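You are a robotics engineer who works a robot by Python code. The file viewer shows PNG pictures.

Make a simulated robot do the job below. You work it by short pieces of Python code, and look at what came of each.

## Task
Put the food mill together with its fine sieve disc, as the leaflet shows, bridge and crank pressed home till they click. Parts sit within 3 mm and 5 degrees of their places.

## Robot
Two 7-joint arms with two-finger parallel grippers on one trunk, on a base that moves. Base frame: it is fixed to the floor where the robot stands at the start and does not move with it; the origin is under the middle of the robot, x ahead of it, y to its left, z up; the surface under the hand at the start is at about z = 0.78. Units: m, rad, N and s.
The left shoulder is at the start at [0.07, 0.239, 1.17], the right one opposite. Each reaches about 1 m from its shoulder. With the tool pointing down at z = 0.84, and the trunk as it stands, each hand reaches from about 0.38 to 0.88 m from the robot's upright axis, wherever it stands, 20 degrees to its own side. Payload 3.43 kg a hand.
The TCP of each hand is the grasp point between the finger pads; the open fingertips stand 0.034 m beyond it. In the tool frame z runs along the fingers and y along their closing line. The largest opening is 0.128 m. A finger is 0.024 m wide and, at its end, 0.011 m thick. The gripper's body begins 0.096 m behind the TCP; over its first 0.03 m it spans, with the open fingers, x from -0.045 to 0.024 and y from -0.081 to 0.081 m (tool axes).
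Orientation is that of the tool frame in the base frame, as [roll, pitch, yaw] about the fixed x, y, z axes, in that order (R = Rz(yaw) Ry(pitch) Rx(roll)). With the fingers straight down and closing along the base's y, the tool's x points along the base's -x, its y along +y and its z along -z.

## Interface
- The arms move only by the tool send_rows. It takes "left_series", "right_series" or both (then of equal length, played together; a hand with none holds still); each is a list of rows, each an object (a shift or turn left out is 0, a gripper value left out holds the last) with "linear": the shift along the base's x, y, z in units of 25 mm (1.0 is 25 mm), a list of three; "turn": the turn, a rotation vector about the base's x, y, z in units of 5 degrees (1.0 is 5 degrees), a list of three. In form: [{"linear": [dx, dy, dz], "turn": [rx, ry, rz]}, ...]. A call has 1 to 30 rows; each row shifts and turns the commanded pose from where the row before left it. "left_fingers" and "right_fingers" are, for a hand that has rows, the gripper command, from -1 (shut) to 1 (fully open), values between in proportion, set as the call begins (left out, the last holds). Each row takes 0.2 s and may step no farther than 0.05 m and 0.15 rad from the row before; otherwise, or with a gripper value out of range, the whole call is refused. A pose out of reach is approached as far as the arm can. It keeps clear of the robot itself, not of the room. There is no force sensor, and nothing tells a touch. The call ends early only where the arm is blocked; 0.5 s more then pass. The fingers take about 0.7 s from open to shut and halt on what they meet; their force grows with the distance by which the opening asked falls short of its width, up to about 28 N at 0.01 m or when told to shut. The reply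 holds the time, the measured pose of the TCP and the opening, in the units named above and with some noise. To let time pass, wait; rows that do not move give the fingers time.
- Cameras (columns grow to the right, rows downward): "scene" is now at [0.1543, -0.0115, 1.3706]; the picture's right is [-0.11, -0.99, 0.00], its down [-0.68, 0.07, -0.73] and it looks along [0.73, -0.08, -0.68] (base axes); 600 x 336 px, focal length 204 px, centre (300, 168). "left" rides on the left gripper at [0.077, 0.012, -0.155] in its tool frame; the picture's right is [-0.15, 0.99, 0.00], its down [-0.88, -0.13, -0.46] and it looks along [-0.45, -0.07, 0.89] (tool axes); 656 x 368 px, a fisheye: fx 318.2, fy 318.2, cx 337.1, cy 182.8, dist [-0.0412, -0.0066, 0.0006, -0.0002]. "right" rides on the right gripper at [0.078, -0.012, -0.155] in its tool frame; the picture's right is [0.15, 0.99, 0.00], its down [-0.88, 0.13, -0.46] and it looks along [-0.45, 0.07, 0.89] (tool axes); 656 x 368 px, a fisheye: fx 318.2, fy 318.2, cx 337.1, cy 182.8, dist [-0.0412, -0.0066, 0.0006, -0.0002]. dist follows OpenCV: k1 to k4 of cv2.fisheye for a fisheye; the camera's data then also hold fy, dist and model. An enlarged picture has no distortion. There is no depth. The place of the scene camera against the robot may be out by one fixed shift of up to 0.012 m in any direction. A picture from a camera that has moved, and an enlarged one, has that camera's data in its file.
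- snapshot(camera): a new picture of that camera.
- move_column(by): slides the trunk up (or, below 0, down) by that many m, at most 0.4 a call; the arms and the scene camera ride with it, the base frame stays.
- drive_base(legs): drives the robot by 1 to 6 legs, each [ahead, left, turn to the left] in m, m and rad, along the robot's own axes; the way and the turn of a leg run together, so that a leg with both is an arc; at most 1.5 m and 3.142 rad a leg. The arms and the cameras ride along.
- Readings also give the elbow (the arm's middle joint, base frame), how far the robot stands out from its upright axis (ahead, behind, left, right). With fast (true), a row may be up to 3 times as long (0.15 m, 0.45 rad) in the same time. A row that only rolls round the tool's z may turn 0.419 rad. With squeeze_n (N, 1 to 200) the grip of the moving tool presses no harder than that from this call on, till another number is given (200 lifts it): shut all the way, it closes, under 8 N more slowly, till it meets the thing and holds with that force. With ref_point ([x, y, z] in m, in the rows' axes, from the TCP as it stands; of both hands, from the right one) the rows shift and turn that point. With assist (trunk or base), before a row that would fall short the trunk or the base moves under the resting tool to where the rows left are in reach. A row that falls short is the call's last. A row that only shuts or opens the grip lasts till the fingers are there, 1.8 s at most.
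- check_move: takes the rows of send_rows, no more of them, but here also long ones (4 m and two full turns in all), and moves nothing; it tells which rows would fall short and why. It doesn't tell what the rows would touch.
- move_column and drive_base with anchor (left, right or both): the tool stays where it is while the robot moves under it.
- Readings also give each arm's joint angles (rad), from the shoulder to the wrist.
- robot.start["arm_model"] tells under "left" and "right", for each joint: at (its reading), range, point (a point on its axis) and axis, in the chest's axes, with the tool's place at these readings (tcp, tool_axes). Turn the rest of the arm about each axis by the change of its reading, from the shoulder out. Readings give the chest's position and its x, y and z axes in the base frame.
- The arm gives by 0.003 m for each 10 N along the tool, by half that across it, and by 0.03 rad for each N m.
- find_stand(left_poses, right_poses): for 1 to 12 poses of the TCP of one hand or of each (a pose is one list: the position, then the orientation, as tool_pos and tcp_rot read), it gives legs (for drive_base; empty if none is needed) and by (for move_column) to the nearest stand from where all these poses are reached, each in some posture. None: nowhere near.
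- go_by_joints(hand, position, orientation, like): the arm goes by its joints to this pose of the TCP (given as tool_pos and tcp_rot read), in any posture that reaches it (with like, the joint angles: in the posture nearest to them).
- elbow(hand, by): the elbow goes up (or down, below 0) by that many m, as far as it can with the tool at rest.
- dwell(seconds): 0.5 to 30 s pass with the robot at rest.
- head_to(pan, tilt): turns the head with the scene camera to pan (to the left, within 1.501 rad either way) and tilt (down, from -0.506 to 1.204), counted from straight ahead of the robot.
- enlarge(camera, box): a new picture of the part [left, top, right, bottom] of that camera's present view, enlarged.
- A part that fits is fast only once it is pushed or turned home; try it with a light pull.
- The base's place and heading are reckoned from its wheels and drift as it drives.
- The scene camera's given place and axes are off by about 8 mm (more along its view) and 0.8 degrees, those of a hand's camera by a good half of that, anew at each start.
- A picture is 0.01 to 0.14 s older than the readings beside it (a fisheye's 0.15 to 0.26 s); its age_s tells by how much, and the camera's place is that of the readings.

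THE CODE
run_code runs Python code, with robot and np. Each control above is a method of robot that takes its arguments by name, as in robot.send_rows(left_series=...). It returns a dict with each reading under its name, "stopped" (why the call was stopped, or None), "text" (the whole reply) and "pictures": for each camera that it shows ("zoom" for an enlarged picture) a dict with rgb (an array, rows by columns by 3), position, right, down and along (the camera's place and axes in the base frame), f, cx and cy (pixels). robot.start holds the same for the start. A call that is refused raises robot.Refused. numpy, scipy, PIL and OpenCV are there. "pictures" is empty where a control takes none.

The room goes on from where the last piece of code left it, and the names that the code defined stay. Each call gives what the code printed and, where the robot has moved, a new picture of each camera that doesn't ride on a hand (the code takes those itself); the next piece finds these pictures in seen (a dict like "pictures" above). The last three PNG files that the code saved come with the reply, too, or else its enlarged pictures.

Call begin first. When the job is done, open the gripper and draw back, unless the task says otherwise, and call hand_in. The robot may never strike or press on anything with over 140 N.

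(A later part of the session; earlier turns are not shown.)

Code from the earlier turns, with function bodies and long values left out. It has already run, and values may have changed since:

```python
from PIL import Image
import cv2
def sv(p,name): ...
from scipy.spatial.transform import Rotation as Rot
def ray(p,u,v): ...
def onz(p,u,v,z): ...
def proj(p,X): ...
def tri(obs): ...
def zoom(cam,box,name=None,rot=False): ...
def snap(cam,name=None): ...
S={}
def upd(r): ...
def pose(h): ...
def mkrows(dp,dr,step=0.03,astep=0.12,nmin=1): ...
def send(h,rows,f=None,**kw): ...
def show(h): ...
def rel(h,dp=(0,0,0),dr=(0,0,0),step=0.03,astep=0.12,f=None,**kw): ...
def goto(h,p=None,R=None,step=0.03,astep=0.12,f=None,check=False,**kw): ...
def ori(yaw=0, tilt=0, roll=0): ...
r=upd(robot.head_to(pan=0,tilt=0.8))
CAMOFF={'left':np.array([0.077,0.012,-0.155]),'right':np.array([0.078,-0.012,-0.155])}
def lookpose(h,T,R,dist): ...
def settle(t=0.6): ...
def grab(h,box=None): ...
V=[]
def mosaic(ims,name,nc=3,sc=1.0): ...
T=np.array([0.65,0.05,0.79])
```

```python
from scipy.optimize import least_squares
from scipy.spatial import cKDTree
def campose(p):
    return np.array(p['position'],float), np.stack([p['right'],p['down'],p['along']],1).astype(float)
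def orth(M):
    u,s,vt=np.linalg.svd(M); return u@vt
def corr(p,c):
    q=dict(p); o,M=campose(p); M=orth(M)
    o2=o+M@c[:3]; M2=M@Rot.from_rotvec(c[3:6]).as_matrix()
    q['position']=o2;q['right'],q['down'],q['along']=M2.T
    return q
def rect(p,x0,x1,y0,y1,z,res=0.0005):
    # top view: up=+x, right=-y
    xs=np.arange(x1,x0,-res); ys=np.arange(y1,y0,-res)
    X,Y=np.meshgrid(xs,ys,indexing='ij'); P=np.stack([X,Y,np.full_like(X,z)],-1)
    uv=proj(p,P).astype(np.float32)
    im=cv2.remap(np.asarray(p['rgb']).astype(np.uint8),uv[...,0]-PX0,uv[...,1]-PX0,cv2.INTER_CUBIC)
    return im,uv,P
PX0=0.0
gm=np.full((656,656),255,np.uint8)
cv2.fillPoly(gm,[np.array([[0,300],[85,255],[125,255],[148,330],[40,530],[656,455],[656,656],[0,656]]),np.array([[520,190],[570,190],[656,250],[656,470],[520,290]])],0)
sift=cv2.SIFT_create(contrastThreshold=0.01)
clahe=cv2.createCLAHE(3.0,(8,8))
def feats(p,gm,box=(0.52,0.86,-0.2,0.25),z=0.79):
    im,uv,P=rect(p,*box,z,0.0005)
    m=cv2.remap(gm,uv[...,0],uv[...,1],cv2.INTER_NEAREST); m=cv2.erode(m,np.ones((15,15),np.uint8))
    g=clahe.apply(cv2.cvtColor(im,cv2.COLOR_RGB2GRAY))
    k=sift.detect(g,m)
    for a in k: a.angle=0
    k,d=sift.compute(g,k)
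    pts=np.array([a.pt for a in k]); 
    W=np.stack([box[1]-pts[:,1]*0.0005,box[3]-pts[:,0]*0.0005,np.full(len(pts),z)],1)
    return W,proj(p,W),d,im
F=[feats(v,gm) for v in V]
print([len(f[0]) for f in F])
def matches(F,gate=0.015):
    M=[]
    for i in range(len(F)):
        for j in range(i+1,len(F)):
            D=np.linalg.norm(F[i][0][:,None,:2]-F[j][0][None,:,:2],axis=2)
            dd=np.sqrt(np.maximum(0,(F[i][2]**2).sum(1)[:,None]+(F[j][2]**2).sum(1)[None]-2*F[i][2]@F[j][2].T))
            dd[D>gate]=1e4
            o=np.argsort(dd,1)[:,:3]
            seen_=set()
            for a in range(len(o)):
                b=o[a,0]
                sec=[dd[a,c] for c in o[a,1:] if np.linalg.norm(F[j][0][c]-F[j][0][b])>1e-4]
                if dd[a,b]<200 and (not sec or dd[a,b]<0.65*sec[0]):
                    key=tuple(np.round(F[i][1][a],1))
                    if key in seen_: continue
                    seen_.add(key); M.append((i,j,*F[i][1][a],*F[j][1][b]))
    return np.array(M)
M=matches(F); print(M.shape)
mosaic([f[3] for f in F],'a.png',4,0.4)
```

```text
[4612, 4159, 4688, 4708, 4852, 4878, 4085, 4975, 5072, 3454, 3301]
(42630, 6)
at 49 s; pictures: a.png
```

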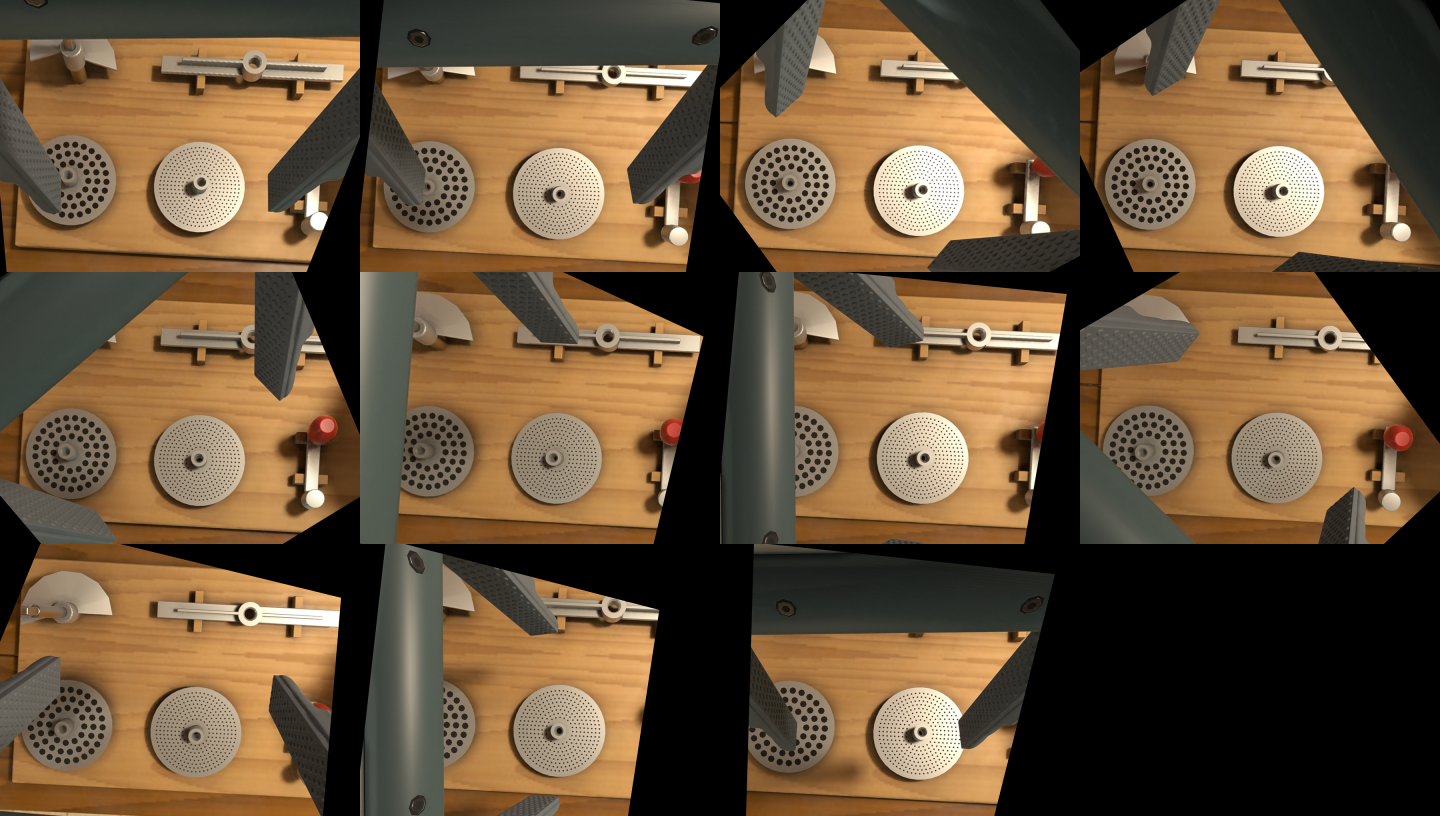

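```python
def tracks(M,nv,minlen=4):
    par={}
    def fd(a):
        while par.setdefault(a,a)!=a:
            par[a]=par[par[a]];a=par[a]
        return a
    for m in M:
        a=(int(m[0]),round(m[2],1),round(m[3],1));b=(int(m[1]),round(m[4],1),round(m[5],1))
        par[fd(a)]=fd(b)
    G={}
    for a in list(par): G.setdefault(fd(a),[]).append(a)
    out=[g for g in G.values() if len(g)>=minlen and len({a[0] for a in g})==len(g)]
    ti=np.array([k for k,g in enumerate(out) for a in g]); ob=np.array([a for g in out for a in g])
    return ti,ob
def bares(cams,ti,ob,w=None):
    vi=ob[:,0].astype(int)
    O=np.array([c['position'] for c in cams])[vi]; Ms=np.array([np.stack([c['right'],c['down'],c['along']],1) for c in cams])[vi]
    f=np.array([c['f'] for c in cams])[vi];cx=np.array([c['cx'] for c in cams])[vi];cy=np.array([c['cy'] for c in cams])[vi]
    d=np.einsum('nij,nj->ni',Ms,np.stack([(ob[:,1]-cx)/f,(ob[:,2]-cy)/f,np.ones(len(f))],1)); d/=np.linalg.norm(d,axis=1)[:,None]
    P=np.eye(3)[None]-d[:,:,None]*d[:,None,:]
    n=ti.max()+1
    A=np.zeros((n,3,3));b=np.zeros((n,3)); np.add.at(A,ti,P); np.add.at(b,ti,np.einsum('nij,nj->ni',P,O))
    X=np.linalg.solve(A+1e-12*np.eye(3),b[...,None])[...,0]
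    q=np.einsum('nji,nj->ni',Ms,X[ti]-O)
    return np.stack([q[:,0]/q[:,2]*f+cx-ob[:,1],q[:,1]/q[:,2]*f+cy-ob[:,2]],1),X
def prune(ti,ob,res,th):
    bad=np.unique(ti[np.linalg.norm(res,axis=1)>th]); k=~np.isin(ti,bad)
    return np.unique(ti[k],return_inverse=True)[1],ob[k]
ti,ob=tracks(M,len(V)); print(ti.max()+1,len(ti))
res,X=bares([corr(v,np.zeros(6)) for v in V],ti,ob); print('before',np.median(np.linalg.norm(res,axis=1)))
c=np.zeros(6)
for th in [6,3,2]:
    s=least_squares(lambda c:bares([corr(v,c) for v in V],ti,ob)[0].ravel(),c,loss='soft_l1',f_scale=0.5,x_scale=[.001]*3+[.002]*3); c=s.x
    res,X=bares([corr(v,c) for v in V],ti,ob); print(np.round(c[:3]*1000,2),np.round(np.degrees(c[3:]),3),np.median(np.linalg.norm(res,axis=1)),ti.max())
    ti,ob=prune(ti,ob,res,th)
res,X=bares([corr(v,c) for v in V],ti,ob)
for i in range(len(V)): k=ob[:,0]==i; print(i,k.sum(),np.round(res[k].mean(0),2),np.round(res[k].std(0),2))
h,e=np.histogram(X[:,2],np.arange(0.77,0.82,0.001)); print([(round(a,3),b) for a,b in zip(e,h) if b>3])
CAL={'left':c.copy(),'right':np.zeros(6)}
```

```text
532 3335
before 4.959650987057714
[0.86 2.64 8.75] [-0.308  0.109  2.926] 0.9970007890747429 531
[0.93 2.67 8.67] [-0.306  0.1    2.897] 0.9113044451278167 466
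[0.88 2.66 8.7 ] [-0.305  0.107  2.902] 0.864396887509061 413
0 98 [0.03 0.22] [0.63 0.5 ]
1 82 [-1.17  0.56] [0.59 0.41]
2 132 [ 0.03 -0.17] [0.5  0.43]
3 128 [ 0.44 -0.43] [0.43 0.48]
4 133 [0.13 0.3 ] [0.59 0.52]
5 122 [-0.07 -0.09] [0.47 0.53]
6 103 [ 0.65 -0.4 ] [0.41 0.61]
7 128 [0.22 0.07] [0.55 0.48]
8 103 [-0.66 -0.1 ] [0.7  0.53]
9 82 [0.07 0.38] [0.69 0.7 ]
10 77 [-1.1 -0.3] [0.53 0.41]
[(np.float64(0.791), np.int64(6)), (np.float64(0.792), np.int64(23)), (np.float64(0.793), np.int64(43)), (np.float64(0.794), np.int64(53)), (np.float64(0.795), np.int64(11)), (np.float64(0.796), np.int64(5)), (np.float64(0.797), np.int64(4)), (np.float64(0.805), np.int64(4)), (np.float64(0.806), np.int64(7)), (np.float64(0.807), np.int64(30)), (np.float64(0.808), np.int64(7))]
at 49 s; pictures: none, as the robot has not moved
```

```python
ti,ob=tracks(M,len(V),3); print(ti.max()+1,len(ti))
def camsX(x,V):
    out=[]
    for i,v in enumerate(V):
        q=corr(v,x[:6]); q['f']=v['f']*(1+x[6]); q=corr(q,x[7+6*i:13+6*i]); out.append(q)
    return out
def fun(x):
    r=bares(camsX(x,V),ti,ob)[0].ravel()/0.4
    r=np.sign(r)*np.sqrt(2*(np.sqrt(1+r*r)-1))
    pv=x[7:].reshape(-1,6)
    return np.concatenate([r,(pv[:,:3]/0.0007).ravel(),(pv[:,3:]/0.002).ravel(),[x[6]/0.02]])
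x=np.zeros(7+6*len(V))
for th in [4,2,1.2,1.0]:
    s=least_squares(fun,x,x_scale=0.001,max_nfev=30); x=s.x
    res,X=bares(camsX(x,V),ti,ob); print(np.round(x[:3]*1000,2),np.round(np.degrees(x[3:6]),3),x[6],np.median(np.linalg.norm(res,axis=1)),ti.max())
    ti,ob=prune(ti,ob,res,th)
pv=x[7:].reshape(-1,6); print(np.round(np.c_[pv[:,:3]*1000,np.degrees(pv[:,3:])],2))
res,X=bares(camsX(x,V),ti,ob)
h,e=np.histogram(X[:,2],np.arange(0.77,0.82,0.001)); print([(round(float(a),3),int(b)) for a,b in zip(e,h) if b>3])
for v in V[:3]:
    o,Mx=campose(v); print(np.round(v['tR'].inv().apply(o-v['tp']),4),np.round(v['tR'].inv().as_matrix()@Mx,3).T.ravel())
```

```text
860 4319
[-0.09  1.82  1.69] [-0.49   0.305  0.435] 0.0023024049408591667 0.44580895295128203 859
[-0.09  1.88  1.83] [-0.483  0.304  0.39 ] 0.0022197239969269913 0.35925035860872556 732
[0.11 1.97 1.91] [-0.467  0.275  0.45 ] 0.0010919784231013193 0.3085410376129676 645
[0.12 1.97 1.61] [-0.475  0.273  0.48 ] 0.002279400427817195 0.2573288519226994 526
[[-0.38 -0.02 -0.67 -0.1   0.07 -0.01]
 [-0.85  0.27  0.73 -0.01 -0.03 -0.01]
 [ 0.06 -0.28 -1.07 -0.01  0.03  0.06]
 [ 1.2  -0.31 -0.31  0.01 -0.06 -0.  ]
 [ 0.39  0.91  0.64  0.02 -0.04 -0.01]
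 [ 0.06 -0.05 -0.45  0.01 -0.01 -0.06]
 [ 0.45 -0.55 -0.3   0.07 -0.01  0.01]
 [ 0.43 -0.03  0.28  0.03 -0.04 -0.09]
 [-0.51 -0.4   1.21 -0.03 -0.   -0.05]
 [ 0.19  0.6  -0.77  0.01  0.02  0.04]
 [-1.06 -0.14  0.72  0.01  0.05  0.11]]
[(0.783, 6), (0.784, 7), (0.794, 17), (0.795, 86), (0.796, 134), (0.797, 11), (0.798, 6), (0.807, 8), (0.808, 145), (0.809, 12)]
[ 0.0757  0.011  -0.1549] [-0.147  0.989  0.    -0.882 -0.131 -0.453 -0.448 -0.067  0.892]
[ 0.0798  0.0121 -0.1554] [-0.147  0.989  0.    -0.88  -0.131 -0.456 -0.451 -0.067  0.89 ]
[ 0.0773  0.0094 -0.1549] [-0.144  0.99   0.002 -0.881 -0.127 -0.456 -0.452 -0.067  0.89 ]
at 49 s; pictures: none, as the robot has not moved
```

```python
CAL['left']=x[:6].copy(); XL=x.copy()
A=np.array([v['tR'].inv().apply(campose(v)[0]-v['tp']) for v in V]); print(np.round(A*1000,1), A.mean(0))
B=Rot.from_matrix([v['tR'].inv().as_matrix()@orth(campose(v)[1]) for v in V]); Bm=B.mean(); print(np.round(np.degrees((Bm.inv()*B).as_rotvec()),2))
MNT={'left':(A.mean(0),Bm)}
def camtcp(h,p=None):
    p=p or snap(h); o,Mx=campose(p); R=Rot.from_matrix(orth(Mx))*MNT[h][1].inv()
    return o-R.apply(MNT[h][0]),R
goto('left',[0.62,0.03,1.0],ori(0,0)); settle()
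p0,_=camtcp('left'); cmd=p0.copy()
for d in [(0.02,0,0),(-0.02,0,0),(0,0.02,0),(0,-0.02,0),(0,0,0.02),(0,0,-0.02),(0.002,0,0),(0.002,0,0),(-0.004,0,0),(0,0,0),(0,0,0)]:
    rel('left',d); cmd+=d; a=pose('left')[0]; b=camtcp('left')[0]; settle(); a2=pose('left')[0]; b2=camtcp('left')[0]
    print(d,np.round((a-cmd)*1000,1),np.round((b-cmd)*1000,1),np.round((a2-cmd)*1000,1),np.round((b2-cmd)*1000,1),S['chest position'])
```

```text
[[  75.7   11.  -154.9]
 [  79.8   12.1 -155.4]
 [  77.3    9.4 -154.9]
 [  77.     9.2 -154.1]
 [  80.    12.1 -154.6]
 [  78.    11.3 -153.8]
 [  78.8   12.2 -154.9]
 [  77.7   12.5 -155.3]
 [  76.2   13.  -156.9]
 [  79.6   11.3 -154.8]
 [  78.7   11.9 -156.9]] [ 0.07807695  0.01145459 -0.15514333]
[[ 0.2  -0.04  0.04]
 [-0.   -0.04  0.05]
 [-0.03 -0.02 -0.16]
 [-0.15  0.09  0.05]
 [-0.09  0.03 -0.01]
 [-0.06  0.04  0.09]
 [ 0.08 -0.05 -0.  ]
 [-0.04 -0.02 -0.06]
 [ 0.09 -0.02  0.02]
 [-0.06 -0.   -0.03]
 [ 0.05  0.03  0.01]]
left [0.6201 0.0316 1.0014] [1.7974e+02 1.7000e-01 1.7979e+02] w 0.1279 t 50.6
(0.02, 0, 0) [ 0.8  0.4 -2. ] [-1.2  0.5 -2.6] [ 0.3  0.9 -1.8] [-0.7  0.9 -0.8] [0.1035, -0.1765, 1.1724]
(-0.02, 0, 0) [-0.2  1.  -0.9] [-0.4 -0.  -1.5] [-0.1  0.9 -1.2] [-0.4 -1.  -1.4] [0.1022, -0.176, 1.1699]
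(0, 0.02, 0) [ 0.6 -1.  -2. ] [ 1.4 -1.3 -1.3] [ 0.5 -0.9 -2. ] [ 1.4 -1.1 -1.3] [0.1022, -0.1759, 1.1698]
(0, -0.02, 0) [ 1.  -0.3 -2.4] [-0.1 -2.4 -2. ] [ 1.1 -0.3 -2.5] [ 0.  -2.3 -2.1] [0.1023, -0.176, 1.1698]
(0, 0, 0.02) [-1.3  0.2 -2.9] [-2.3 -0.7 -1.4] [-1.1  0.2 -2.7] [-2.  -0.7 -1.3] [0.1023, -0.1755, 1.173]
(0, 0, -0.02) [ 0.6  1.3 -1.8] [ 0.7 -1.4 -2.4] [ 0.5  1.1 -1.8] [ 0.5 -1.5 -2.4] [0.1035, -0.1757, 1.172]
(0.002, 0, 0) [ 1.4 -0.3 -1.4] [ 0.3 -1.3 -0.4] [ 1.3 -0.2 -1.4] [ 0.1 -1.2 -0.4] [0.1035, -0.1757, 1.172]
(0.002, 0, 0) [ 0.9  0.1 -1.5] [ 0.9  0.2 -2. ] [ 0.9  0.1 -1.6] [ 0.9  0.2 -2.1] [0.1035, -0.1757, 1.172]
(-0.004, 0, 0) [ 0.7 -0.5 -0.7] [ 2.4 -0.8 -1.4] [ 0.5 -0.7 -0.6] [ 2.3 -1.  -1.2] [0.1035, -0.1757, 1.172]
(0, 0, 0) [ 0.6 -0.7 -0.6] [ 2.3 -1.  -1.2] [ 0.6 -0.7 -0.6] [ 2.3 -1.  -1.3] [0.1035, -0.1757, 1.172]
(0, 0, 0) [ 0.6 -0.7 -0.6] [ 2.3 -1.  -1.3] [ 0.6 -0.7 -0.6] [ 2.3 -1.  -1.3] [0.1035, -0.1757, 1.172]
at 65 s; pictures: scene
```

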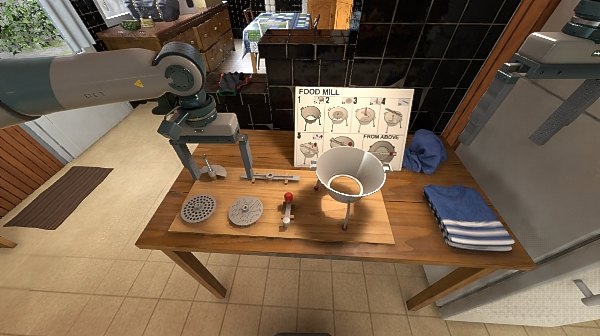

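```python
MNT['left']=(np.array([0.0775,0.0117,-0.155]),Bm)
CMD={'left':[cmd+np.array([0.0004,-0.0005,-0.0015]),pose('left')[1]],'right':list(pose('right'))}
LOG={'left':[],'right':[]}
def mv(h,p=None,R=None,d=None,step=0.03,astep=0.12,f=None,quiet=False,**kw):
    p0,R0=CMD[h]
    if d is not None: p=p0+np.asarray(d,float)
    p=p0 if p is None else np.asarray(p,float); R=R0 if R is None else R
    rows=mkrows(p-p0,(R*R0.inv()).as_rotvec(),step,astep)
    r=send(h,rows,f,**kw)
    a,Ra=pose(h); e=a-p; er=(Ra*R.inv()).as_rotvec()
    if r['stopped'] or np.linalg.norm(e)>0.012 or np.linalg.norm(er)>0.05:
        print('!! short/blocked',np.round(e*1000,1),np.round(np.degrees(er),1),r['text'][:400]); CMD[h]=[a,Ra]; LOG[h]=[]
        raise RuntimeError('short')
    CMD[h]=[p.copy(),R]; LOG[h].append(np.r_[e,er])
    if not quiet: print(h,'cmd',np.round(p,4),'err',np.round(e*1000,1),np.round(np.degrees(er),2),'w',S[h+'_grip_width'])
    return r
def anchor(h,n=12):
    L=np.array(LOG[h][-n:]); m=L.mean(0); print('anchor',len(L),np.round(m[:3]*1000,2),np.round(np.degrees(m[3:]),2),'sd',np.round(L[:,:3].std(0)*1000,2))
    CMD[h]=[CMD[h][0]+m[:3],Rot.from_rotvec(m[3:])*CMD[h][1]]; LOG[h]=[l-m for l in LOG[h]]
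def fuse(v,usecmd=True):
    h=v['hand']; a,Ra=camtcp(h,v); ps_=[a,v['tp']]; Rs=[Ra,v['tR']]
    if usecmd and 'cp' in v: ps_+=[v['cp']]
    P=np.mean(ps_,0); R=Rot.from_quat([r.as_quat() for r in Rs]).mean()
    q=dict(v); q['position']=P+R.apply(MNT[h][0]); q['right'],q['down'],q['along']=(R*MNT[h][1]).as_matrix().T; q['fp'],q['fR']=P,R
    return q
def grab(h,box=None):
    p=zoom(h,box) if box is not None else snap(h)
    p=dict(p); p['tp'],p['tR']=pose(h); p['hand']=h; p['cp'],p['cR']=CMD[h][0].copy(),CMD[h][1]
    return p
V0=V; V=[fuse(v) for v in V0]
x=XL.copy()
s=least_squares(fun,x,x_scale=0.001,max_nfev=40); x=s.x
res,X=bares(camsX(x,V),ti,ob); print(np.round(x[:3]*1000,2),np.round(np.degrees(x[3:6]),3),x[6],np.median(np.linalg.norm(res,axis=1)),ti.max())
pv=x[7:].reshape(-1,6); print(np.round(np.c_[pv[:,:3]*1000,np.degrees(pv[:,3:])],2))
CAL['left']=x[:6].copy(); VC=camsX(x,V)
h,e=np.histogram(X[:,2],np.arange(0.77,0.82,0.001)); print([(round(float(a),3),int(b)) for a,b in zip(e,h) if b>3])
mv('left',[0.62,0.0,1.13],ori(0,0))
VB=[]
T=np.array([0.655,-0.32,0.92])
for yaw,tilt,d in [(0,-5,0.36),(0,-27,0.34),(-40,0,0.36),(45,-15,0.36),(90,-15,0.36)]:
    R=ori(yaw,tilt); P=lookpose('left',T,R,d)
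    mv('left',P,R); settle(); print(S['left_joint angles'])
    VB.append(grab('left',[197,43,477,323]))
mosaic([v['rgb'] for v in VB],'a.png',3,0.7)
```

```text
[0.09 1.39 1.43] [-0.464  0.275  0.5  ] 0.0005803499548276226 0.22413315254223332 459
[[-0.17  0.34 -0.25 -0.01  0.05  0.  ]
 [-0.61  0.1   0.19 -0.04 -0.    0.02]
 [-0.12 -0.25 -1.   -0.03 -0.03 -0.03]
 [ 0.8  -0.21  0.1  -0.04 -0.04  0.01]
 [ 0.49  0.22  0.35 -0.   -0.02 -0.01]
 [-0.2  -0.39  0.09 -0.   -0.   -0.01]
 [ 0.43 -0.18 -0.21  0.07 -0.01  0.01]
 [ 0.41  0.12  0.13  0.02 -0.04 -0.11]
 [-0.32 -0.07  0.53 -0.02  0.01 -0.02]
 [-0.24  0.26 -0.29  0.01  0.02  0.03]
 [-0.48  0.06  0.35  0.03  0.06  0.11]]
[(0.78, 6), (0.781, 7), (0.791, 10), (0.792, 71), (0.793, 153), (0.794, 13), (0.795, 7), (0.804, 6), (0.805, 111), (0.806, 46), (0.807, 4)]
left cmd [0.62 0.   1.13] err [ 0.9 -0.6  1. ] [-0.09 -0.06 -0.09] w 0.1279
left cmd [ 0.5871 -0.3071  1.0932] err [-0.6  0.1  2.2] [ 0.09 -0.07  0.03] w 0.1279
[1.901, 0.002, -1.539, 1.571, -1.159, 1.597, -1.56]
left cmd [ 0.6567 -0.3085  1.0861] err [-0.5 -1.1  3.6] [ 0.18 -0.07 -0.06] w 0.1279
[1.78, -0.127, -1.557, 0.972, -0.962, 1.869, -1.946]
left cmd [ 0.5999 -0.2569  1.0866] err [ 0.4 -0.2  0.4] [-0.05  0.26  0.03] w 0.1279
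[1.852, 0.119, -1.491, 1.712, -1.279, 1.637, -2.224]
left cmd [ 0.6198 -0.3369  1.1024] err [0.6 0.  0.3] [0.21 0.07 0.07] w 0.1279
[1.909, 0.005, -1.593, 1.408, -1.023, 1.456, -0.96]
left cmd [ 0.6421 -0.3568  1.1024] err [-0.1  0.9  0.4] [ 0.16 -0.03  0.23] w 0.1279
[2.025, 0.005, -1.735, 1.482, -1.065, 1.21, -0.166]
at 81 s; pictures: scene, a.png
```

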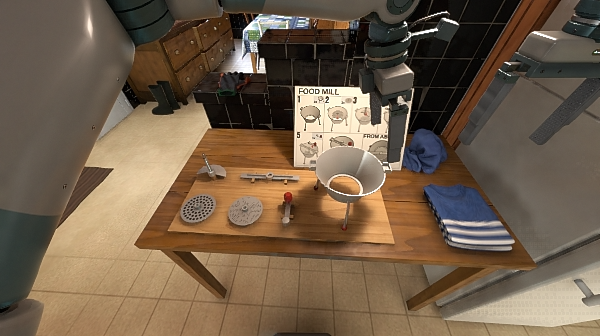

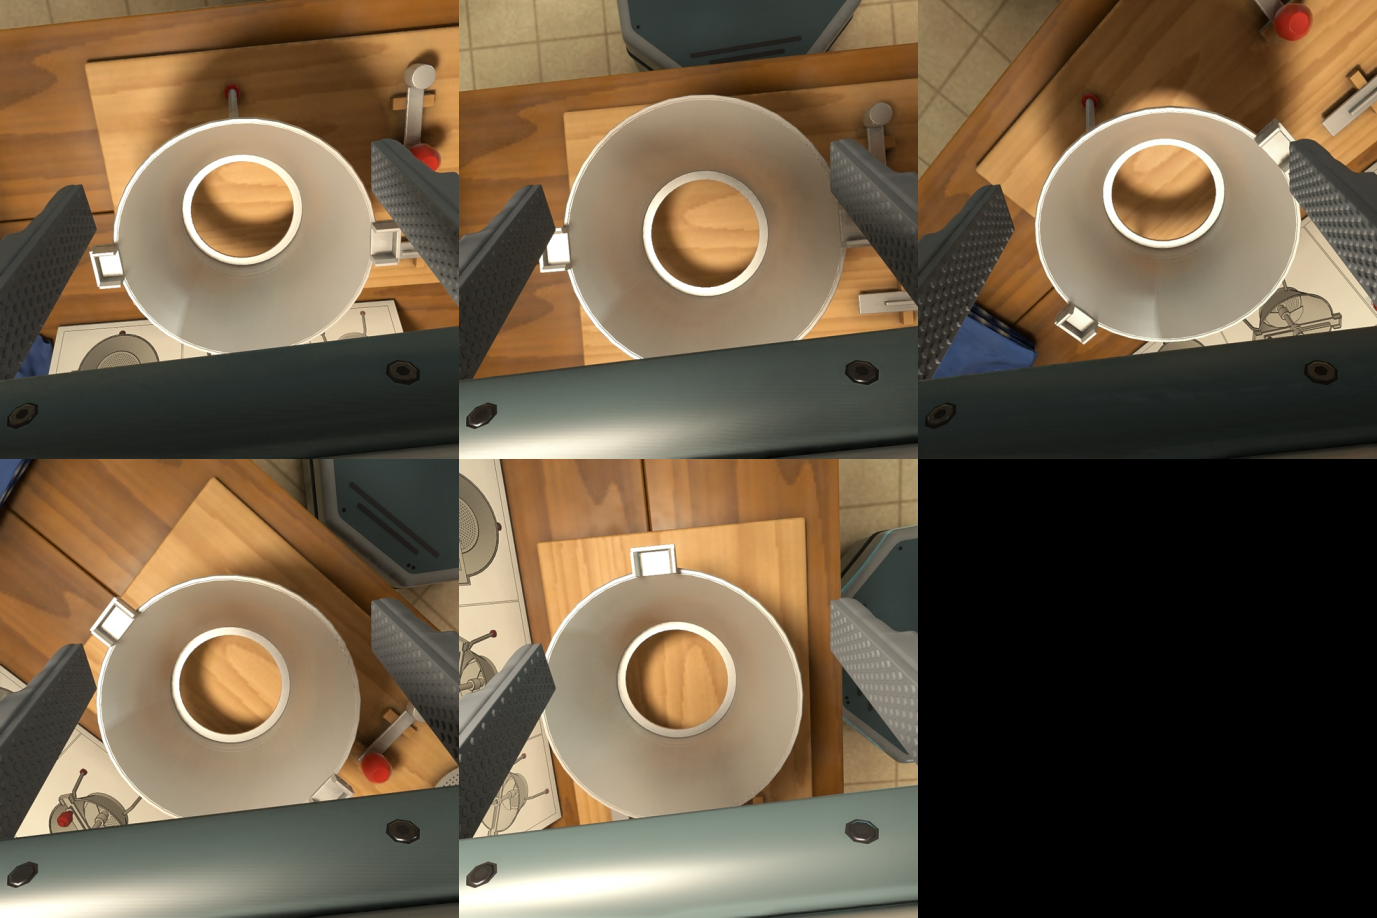

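```python
from scipy.ndimage import map_coordinates, gaussian_filter
def cal(v): return corr(fuse(v),CAL[v['hand']])
VBc=[cal(v) for v in VB]
def circ(c,r,n=72,a=None):
    a=np.linspace(0,2*np.pi,n,endpoint=False) if a is None else np.asarray(a)
    return np.stack([c[0]+r*np.cos(a),c[1]+r*np.sin(a),np.full(len(a),c[2])],1)
def edgepts(p,c,r,win,sign=0,n=90,mask=None,minmag=2.0,arange=None):
    g=gaussian_filter(np.asarray(p['rgb'],float),(0.7,0.7,0))
    a=np.linspace(0,2*np.pi,n,endpoint=False) if arange is None else np.radians(np.linspace(*arange,n))
    u=proj(p,circ(c,r,a=a)); u2=proj(p,circ(c,r,a=a+0.01)); uo=proj(p,circ(c,r*1.01,a=a))
    t=u2-u; t/=np.linalg.norm(t,axis=1)[:,None]; nr=np.c_[t[:,1],-t[:,0]]; nr*=np.sign(((uo-u)*nr).sum(1))[:,None]
    s=np.arange(-win,win+0.01,0.25); Q=u[:,None]+nr[:,None]*s[None,:,None]
    I=np.stack([map_coordinates(g[...,k],[Q[...,1],Q[...,0]],order=1,mode='nearest') for k in range(3)],-1)
    D=np.gradient(I,0.25,axis=1)
    G=np.linalg.norm(D,axis=2)/np.sqrt(3) if sign==0 else sign*D.mean(2)
    k=G.argmax(1); ok=(G.max(1)>minmag)&(k>0)&(k<len(s)-1)
    E=Q[np.arange(len(k)),k]; H,W=g.shape[:2]
    ok&=(E[:,0]>2)&(E[:,0]<W-3)&(E[:,1]>2)&(E[:,1]<H-3)
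    if mask is not None: ok&=mask[np.clip(E[:,1].astype(int),0,H-1),np.clip(E[:,0].astype(int),0,W-1)]>0
    return E[ok]
def onzs(p,E,z):
    return np.array([onz(p,u,v,z) for u,v in E]).reshape(-1,3)
def fitcirc(cams,c,r,wins=(8,4,2),sign=0,mask=None,fixz=False,fixr=False,verbose=True,**kw):
    q=np.r_[c,r].astype(float)
    for w in wins:
        Es=[edgepts(p,q[:3],q[3],w,sign,mask=mask,**kw) for p in cams]
        RY=[(np.array(p['position']),np.array([ray(p,*e)[1] for e in E]).reshape(-1,3)) for p,E in zip(cams,Es)]
        def rs(q,o,d):
            W=o+d*((q[2]-o[2])/d[:,2])[:,None]; return (np.linalg.norm(W[:,:2]-q[:2],axis=1)-q[3])*1000
        f=lambda q:np.concatenate([rs(q,*y) for y in RY]+[[(q[2]-c[2])*1e6*fixz,(q[3]-r)*1e6*fixr]])
        q=least_squares(f,q,loss='cauchy',f_scale=0.4,x_scale=0.001).x
    if verbose: print(np.round(q,4),'med res mm',[round(float(np.median(np.abs(rs(q,*y)))),2) if len(y[1]) else None for y in RY])
    return q
def draw(p,curves=(),pts=(),sc=1):
    im=np.ascontiguousarray(np.asarray(p['rgb']).astype(np.uint8))
    if sc!=1: im=cv2.resize(im,None,fx=sc,fy=sc,interpolation=cv2.INTER_CUBIC)
    cols=[(255,0,0),(0,200,0),(0,0,255),(255,0,255),(0,200,200),(200,200,0)]
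    for k,C in enumerate(curves):
        u=(proj(p,C)+0.5)*sc-0.5; cv2.polylines(im,[np.round(u*16).astype(np.int32)],True,cols[k%6],1,cv2.LINE_AA,4)
    for k,P in enumerate(pts):
        u=(proj(p,P)+0.5)*sc-0.5; cv2.drawMarker(im,tuple(int(round(a)) for a in u),cols[k%6],cv2.MARKER_CROSS,9,1)
    return im
s=1/0.7
cen=[(242,210),(705-459,233),(1163-918,193),(231,684-459),(677-459,679-459)]
Xc,e=tri([(p,u*s,v*s) for p,(u,v) in zip(VBc,cen)]); print(Xc,e)
print(np.linalg.norm(onz(VBc[1],(760-459)*s,233*s,Xc[2])-Xc))
li=fitcirc(VBc,Xc,0.0495,sign=1,mask=gm)
lo=fitcirc(VBc,li[:3],li[3]+0.007,wins=(5,3,2),sign=-1,mask=gm)
rim=fitcirc(VBc,[li[0],li[1],0.965],0.10,wins=(20,10,5,3),sign=0,mask=gm)
mosaic([draw(p,[circ(q[:3],q[3]) for q in (li,lo,rim)]) for p in VBc[:4]],'a.png',2)
```

```text
[ 0.66729983 -0.30847989  0.86291323] [1.2, 1.0, 0.7, 0.9, 0.7]
0.04960491062436479
[ 0.6673 -0.3085  0.8684  0.0477] med res mm [0.38, 0.66, 0.34, 0.52, 0.19]
[ 0.6673 -0.3085  0.8704  0.0546] med res mm [0.43, 0.46, 0.52, 0.35, 0.22]
[ 0.6673 -0.3085  0.9538  0.0978] med res mm [0.39, 0.61, 0.36, 0.35, 0.17]
at 81 s; pictures: a.png
```

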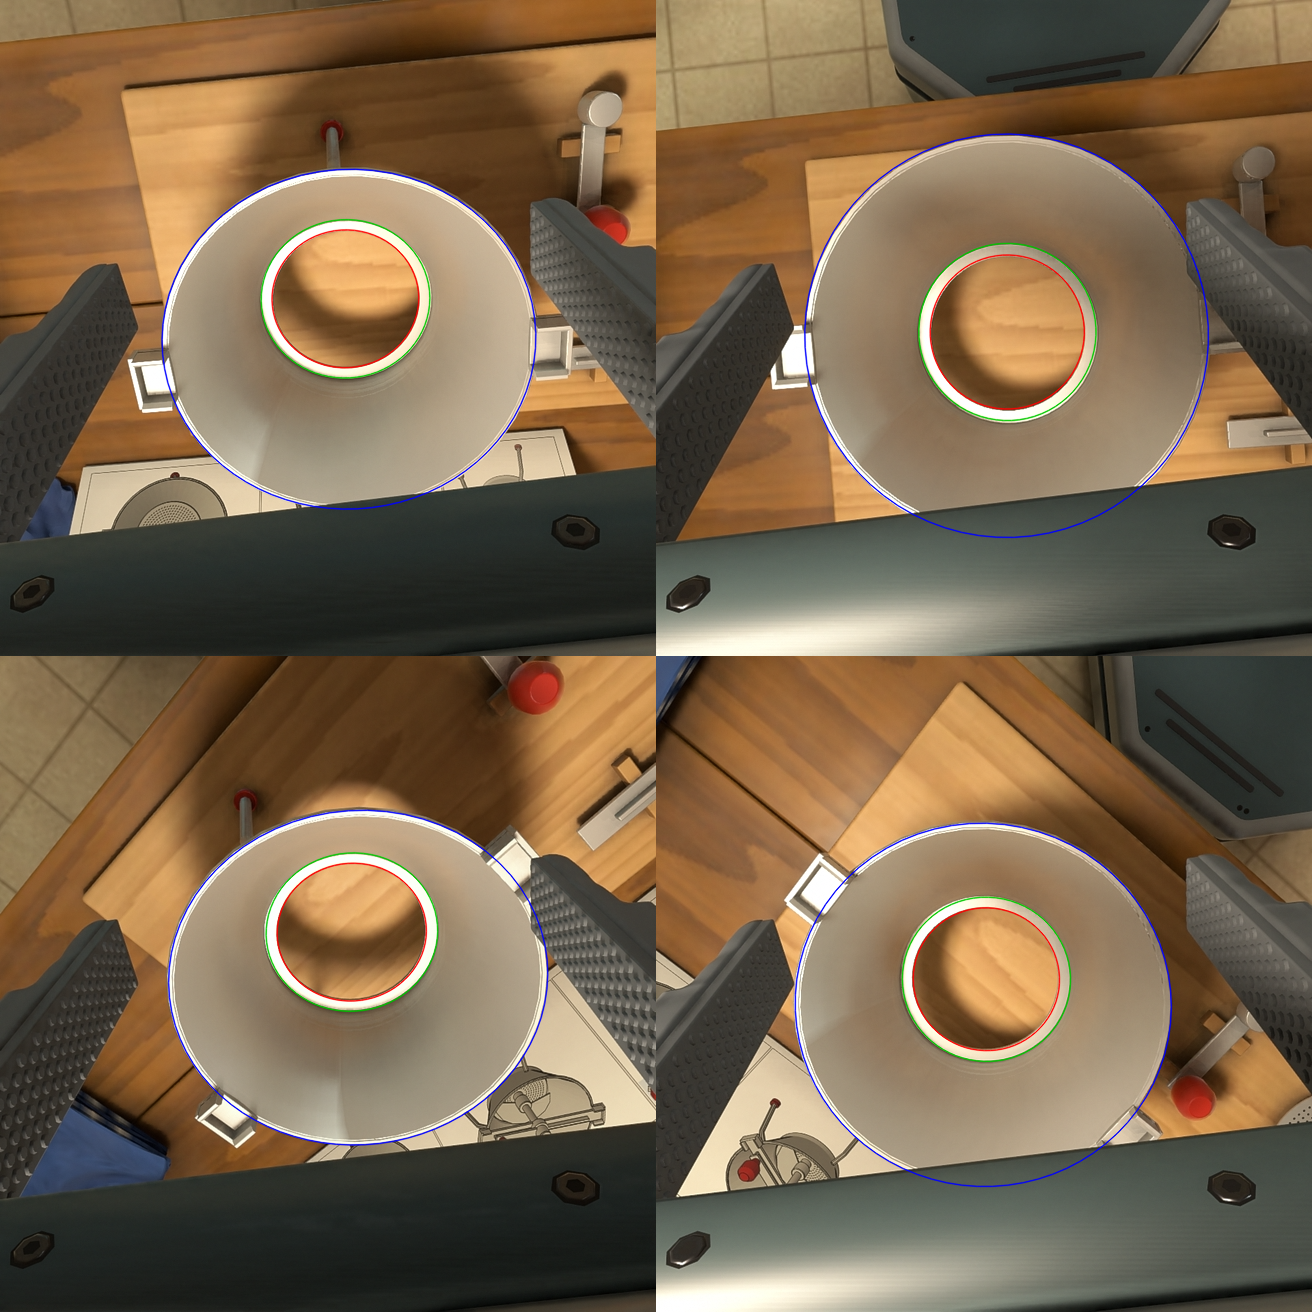

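```python
BC=np.array([0.6673,-0.3085])
hub=[(180,207),(640-459,184),(1090-918,240),(178,702-459),(1133-918,634-459),(241,180),(705-459,158),(1193-918,203),(281,702-459),(711-459,617-459),(1072-918,660-459)]
Xh,e=tri([(p,u*s,v*s) for p,(u,v) in zip(VC,hub)]); print(Xh,e)
dq=fitcirc(VC,[Xh[0],Xh[1],0.8055],0.054,wins=(6,3,2),mask=gm)
hq=fitcirc(VC,Xh,0.009,wins=(3,2),mask=gm,n=36)
def crop(p,X,half,sc,curves=(),pts=()):
    u=proj(p,X); q=dict(p); x0,y0=int(round(u[0]-half)),int(round(u[1]-half))
    im=np.asarray(p['rgb']).astype(np.uint8); im=cv2.copyMakeBorder(im,400,400,400,400,cv2.BORDER_CONSTANT)[y0+400:y0+400+2*half,x0+400:x0+400+2*half]
    q['rgb']=im;q['cx']=p['cx']-x0;q['cy']=p['cy']-y0
    return draw(q,curves,pts,sc)
mosaic([crop(p,Xh,40,4,[circ(hq[:3],hq[3]),circ([hq[0],hq[1],dq[2]],hq[3])]) for p in VC],'a.png',4)
```

```text
[0.62545095 0.00547135 0.81594211] [0.5, 1.0, 1.0, 0.8, 0.5, 0.7, 0.8, 0.6, 0.7, 0.0, 1.1]
[0.6255 0.0056 0.8056 0.0544] med res mm [0.14, 0.0, 0.16, 0.0, 0.0, 0.0, 0.0, 0.0, 0.0, 0.0, 0.0]
[0.6254 0.0057 0.819  0.009 ] med res mm [0.14, 0.13, 0.17, 0.14, 0.02, 0.12, 0.01, 0.13, 0.03, 0.09, 0.12]
at 81 s; pictures: a.png
```

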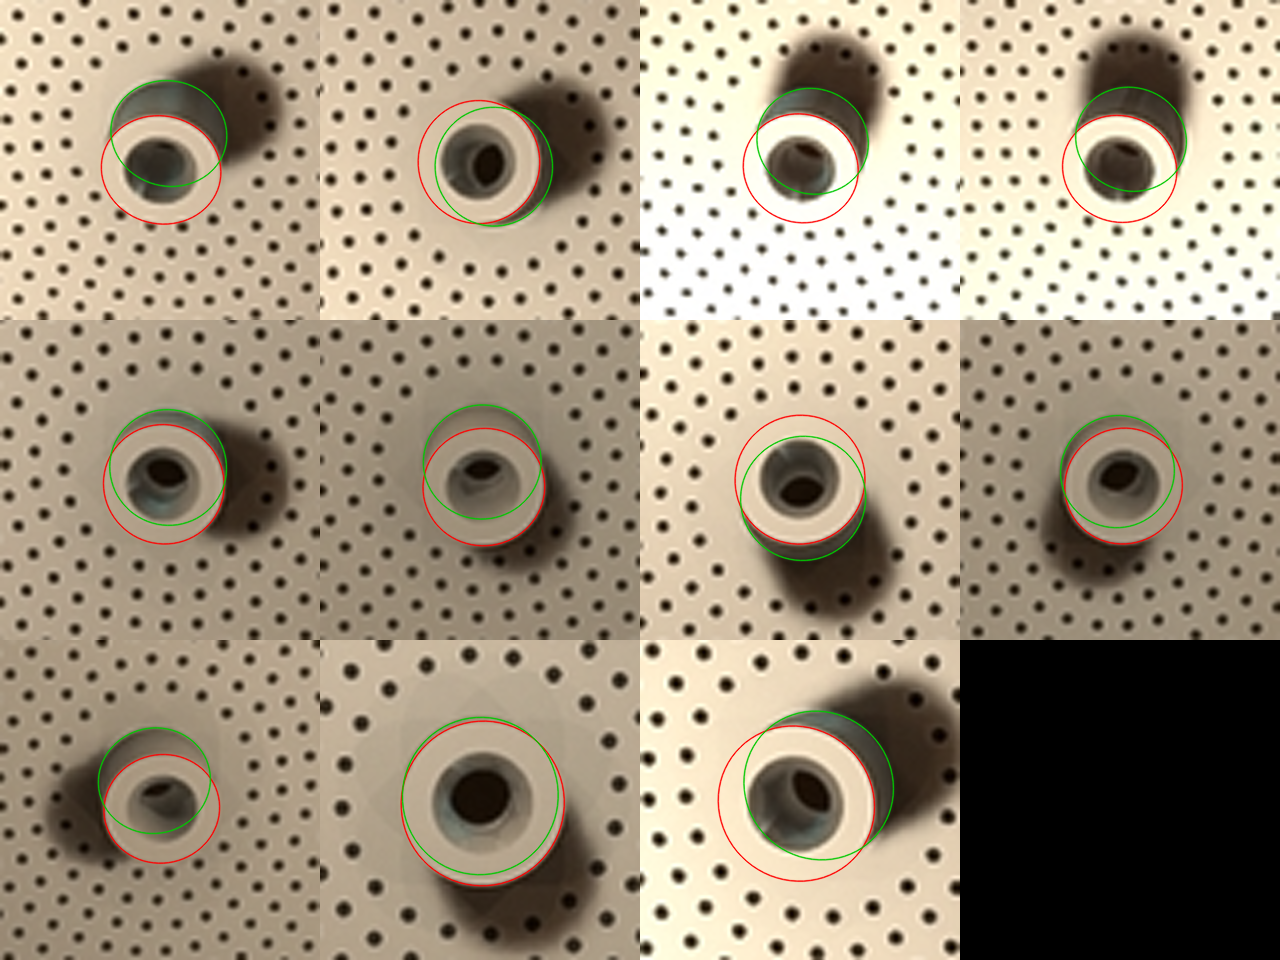

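```python
def zgrab(h,X,half):
    p=snap(h); u=proj(corr(p,CAL[h]),X)
    return grab(h,[u[0]-half,u[1]-half,u[0]+half,u[1]+half])
mv('left',[0.64,0.0,1.12],ori(45,0))
VL=[]
T=np.array([0.775,0.152,0.85])
for yaw,tilt,d in [(0,25,0.32),(90,20,0.32),(45,-25,0.33),(-45,15,0.32)]:
    R=ori(yaw,tilt); P=lookpose('left',T,R,d)
    mv('left',P,R); settle(); print(S['left_joint angles'])
    VL.append(zgrab('left',T,75))
mosaic([v['rgb'] for v in VL],'a.png',2)
```

```text
left cmd [0.64 0.   1.12] err [-0.6  0.2  0.8] [-0.06 -0.15  0.07] w 0.1279
left cmd [0.6607 0.1621 0.9412] err [-0.4 -0.   1.7] [-0.19  0.13 -0.29] w 0.1279
[1.838, 1.143, -1.927, 2.239, -1.958, 1.218, -1.965]
left cmd [0.7649 0.0461 0.9508] err [-2.1  0.1 -0.2] [ 0.23  0.14 -0.36] w 0.1279
[1.712, 0.48, -1.792, 1.538, -1.623, 1.723, -0.545]
left cmd [0.7646 0.1569 1.0061] err [-0.5 -0.   0.7] [-0.08 -0.11  0.07] w 0.1279
[1.618, 0.735, -1.51, 1.126, -1.164, 1.819, -1.892]
!! short/blocked [  8.5 -10.6   8.7] [-0.1  7.7 15.5] time: 98.2
left_tool_pos: [0.7223, 0.2169, 0.9683]
left_tcp_rot: [-3.058, 0.155, 2.645]
left_grip_width: 0.1279
left_joint angles: [1.363, 1.037, -1.185, 1.695, -1.59, 1.621, -3.007]
left_elbow: [0.4117, 0.4167, 1.1313]
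left hand out of reach, approached as far as the arm can: row 13 (row 13: joint 7 at its end (1 is at the shoulder); short by 0.004 m and 0.087 rad)
right_tool_pos: [0.5787, -0.554
Traceback (most recent call last):
  File "code21", line 10, in <module>
    mv('left',P,R); settle(); print(S['left_joint angles'])
    ~~^^^^^^^^^^^^
  File "code18", line 14, in mv
    raise RuntimeError('short')
RuntimeError: short
at 98 s; pictures: scene, 154_zoom.png, 158_zoom.png, 162_zoom.png
```

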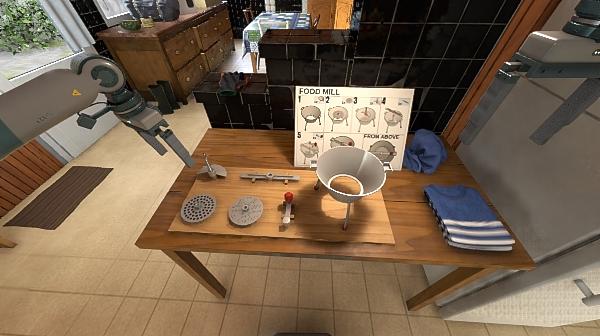

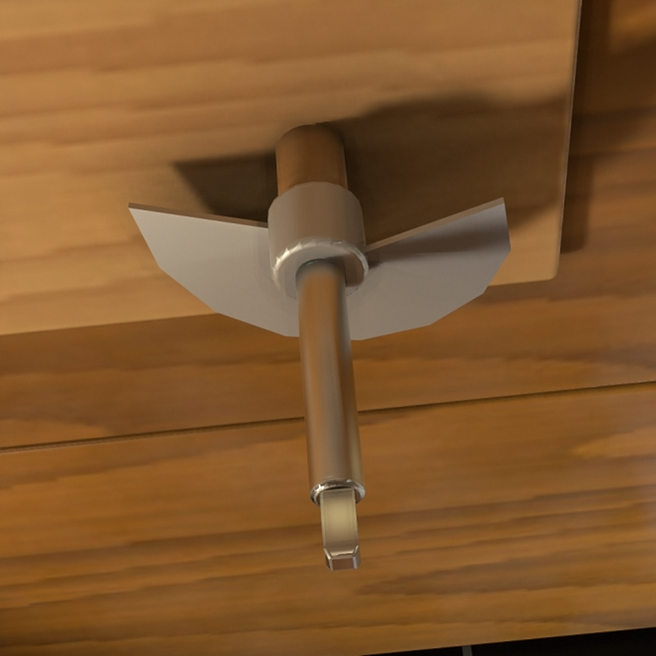

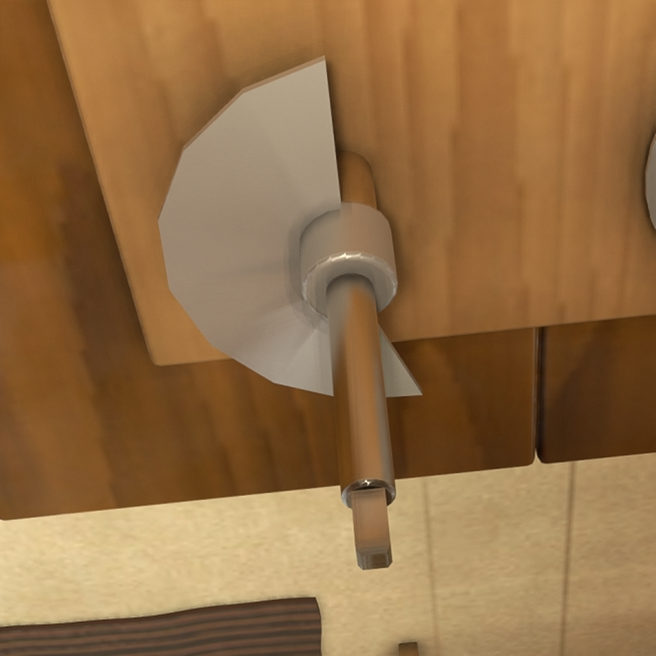

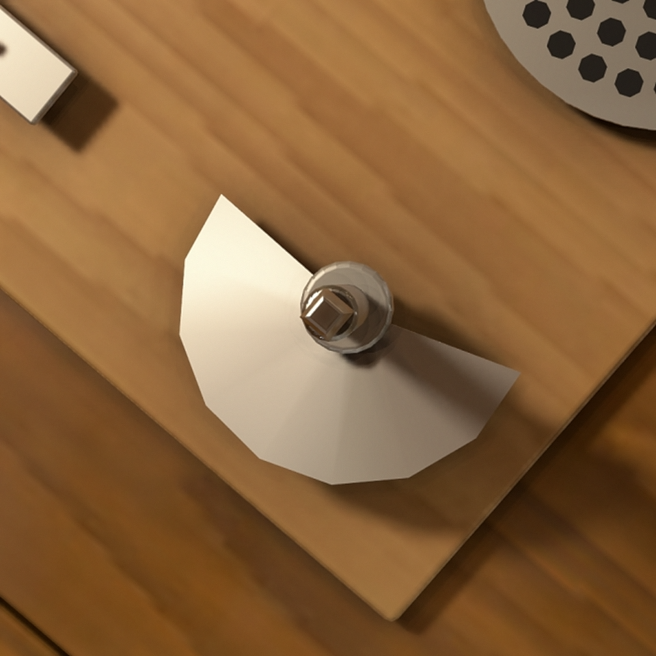

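```python
settle(); a,Ra=camtcp('left'); CMD['left']=[(a+pose('left')[0])/2,pose('left')[1]]
mv('left',[0.69,0.19,0.97],ori(-15,10)); settle()
VL.append(zgrab('left',T,75))
VLc=[cal(v) for v in VL]
print('tipA',tri([(VLc[0],129,205),(VLc[1],325,57),(VLc[2],221,194)]))
print('tipB',tri([(VLc[0],504,201),(VLc[1],422,395),(VLc[2],519,373)]))
print('top',tri([(VLc[0],343,562),(VLc[1],374,560),(VLc[2],325,315)]))
print('shoulder',tri([(VLc[0],338,493),(VLc[1],368,493),(VLc[2],331,314)]))
print('hubtop',tri([(VLc[0],320,272),(VLc[1],349,285),(VLc[2],347,307)]))
ims=[]
for p in VLc:
    ims.append(crop(p,[0.776,0.153,0.895],90,3))
mosaic(ims,'a.png',2)
```

```text
left cmd [0.69 0.19 0.97] err [ 0.8 -0.5  1.1] [-0.02  0.27 -0.06] w 0.1279
tipA (array([0.76639713, 0.10504399, 0.80633087]), [0.3, 0.3, 0.3])
tipB (array([0.75592384, 0.19874983, 0.83452391]), [0.6, 0.6, 0.5])
top (array([0.7694401 , 0.15264582, 0.91621828]), [0.5, 0.3, 0.2])
shoulder (array([0.76951844, 0.15279487, 0.89914788]), [0.4, 0.1, 0.3])
hubtop (array([0.76941331, 0.1528017 , 0.83544976]), [0.2, 0.1, 0.2])
at 101 s; pictures: scene, a.png
```

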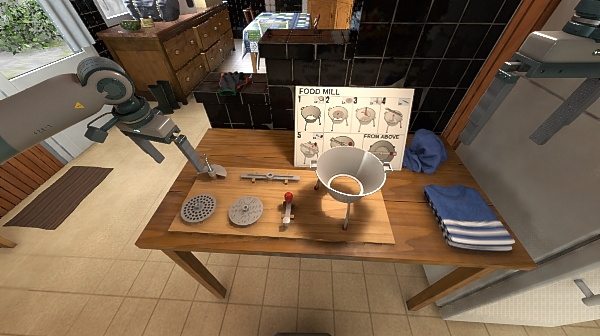

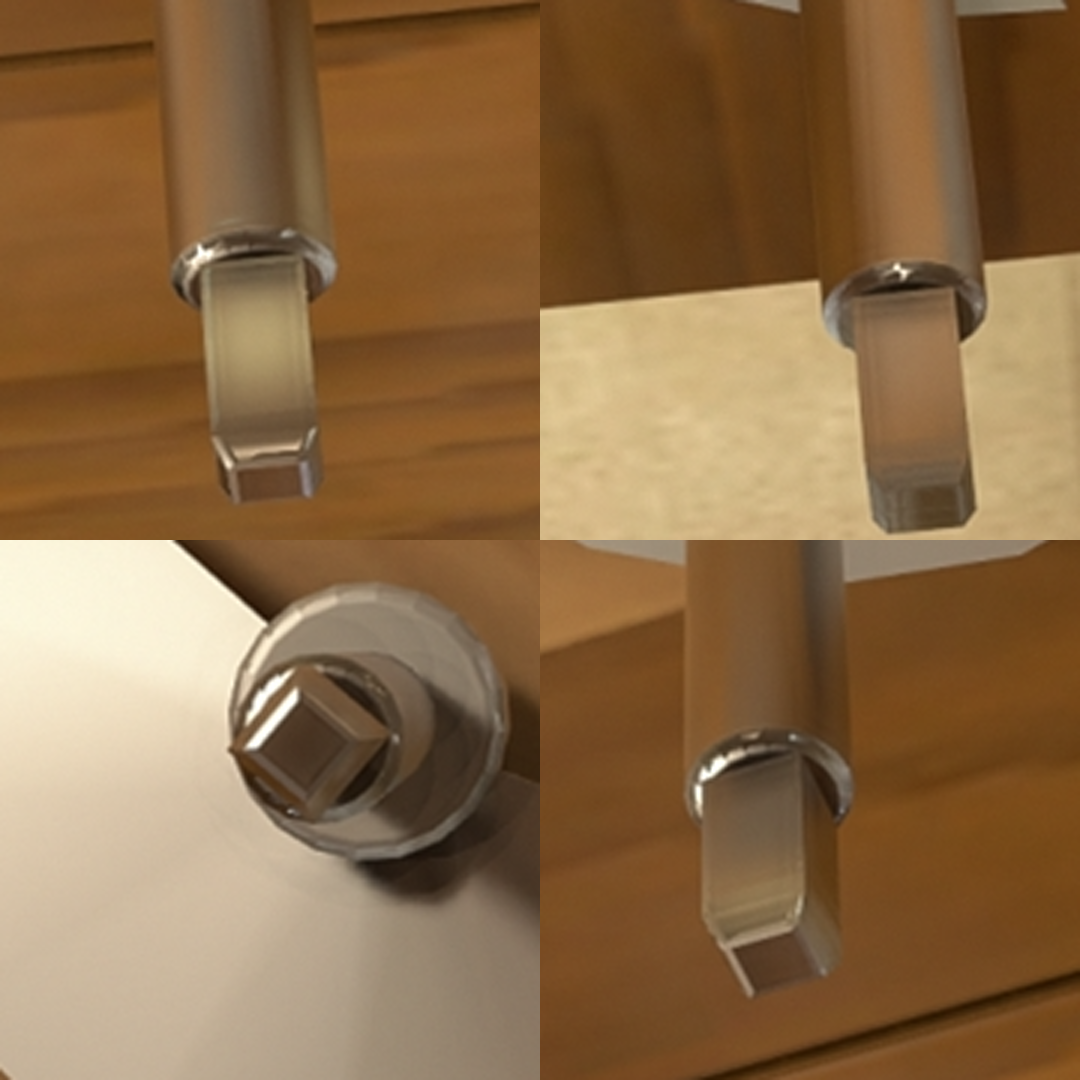

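```python
VR=[]
T=np.array([0.758,-0.066,0.805])
mv('left',[0.68,0.1,1.03],ori(0,0))
for yaw,tilt,d in [(0,-25,0.33),(0,25,0.33),(-30,5,0.35)]:
    R=ori(yaw,tilt); P=lookpose('left',T,R,d); print(P)
print(tri([(VC[0],147*s,340*s),(VC[1],(592-459)*s,352*s),(VC[5],57*s,147*s),(VC[6],(525-459)*s,110*s),(VC[7],(1104-918)*s,40*s),(VC[8],325*s,(520-459)*s)]))
print('knob',tri([(VC[4],(958-918)*s,(578-459)*s),(VC[5],155*s,12*s),(VC[7],(1279-918)*s,42*s)]))
print('crankhub',tri([(VC[4],(1017-918)*s,(493-459)*s),(VC[3],78*s,(802-459)*s),(VC[7],(1340-918)*s,111*s),(VC[1],(477-459)*s,148*s)]))
ims=[]
for p in VBc:
    for yy in (0.105,-0.105):
        ims.append(crop(p,[BC[0],BC[1]+yy,0.955],55,3))
mosaic(ims,'a.png',4)
```

```text
left cmd [0.68 0.1  1.03] err [-0.4  1.   0.7] [0.15 0.23 0.15] w 0.1279
[ 0.75413891 -0.05517418  0.96108965]
[ 0.63594653 -0.05517418  0.90237472]
[ 0.68461307 -0.00953206  0.9552741 ]
(array([ 0.76614587, -0.05787974,  0.81540587]), [0.5, 2.1, 0.4, 1.2, 0.8, 1.0])
knob (array([ 0.6531995 , -0.13244584,  0.84321456]), [0.8, 0.9, 0.6])
crankhub (array([ 0.57683686, -0.127266  ,  0.82189903]), [0.9, 1.2, 0.6, 1.0])
at 102 s; pictures: scene, a.png
```

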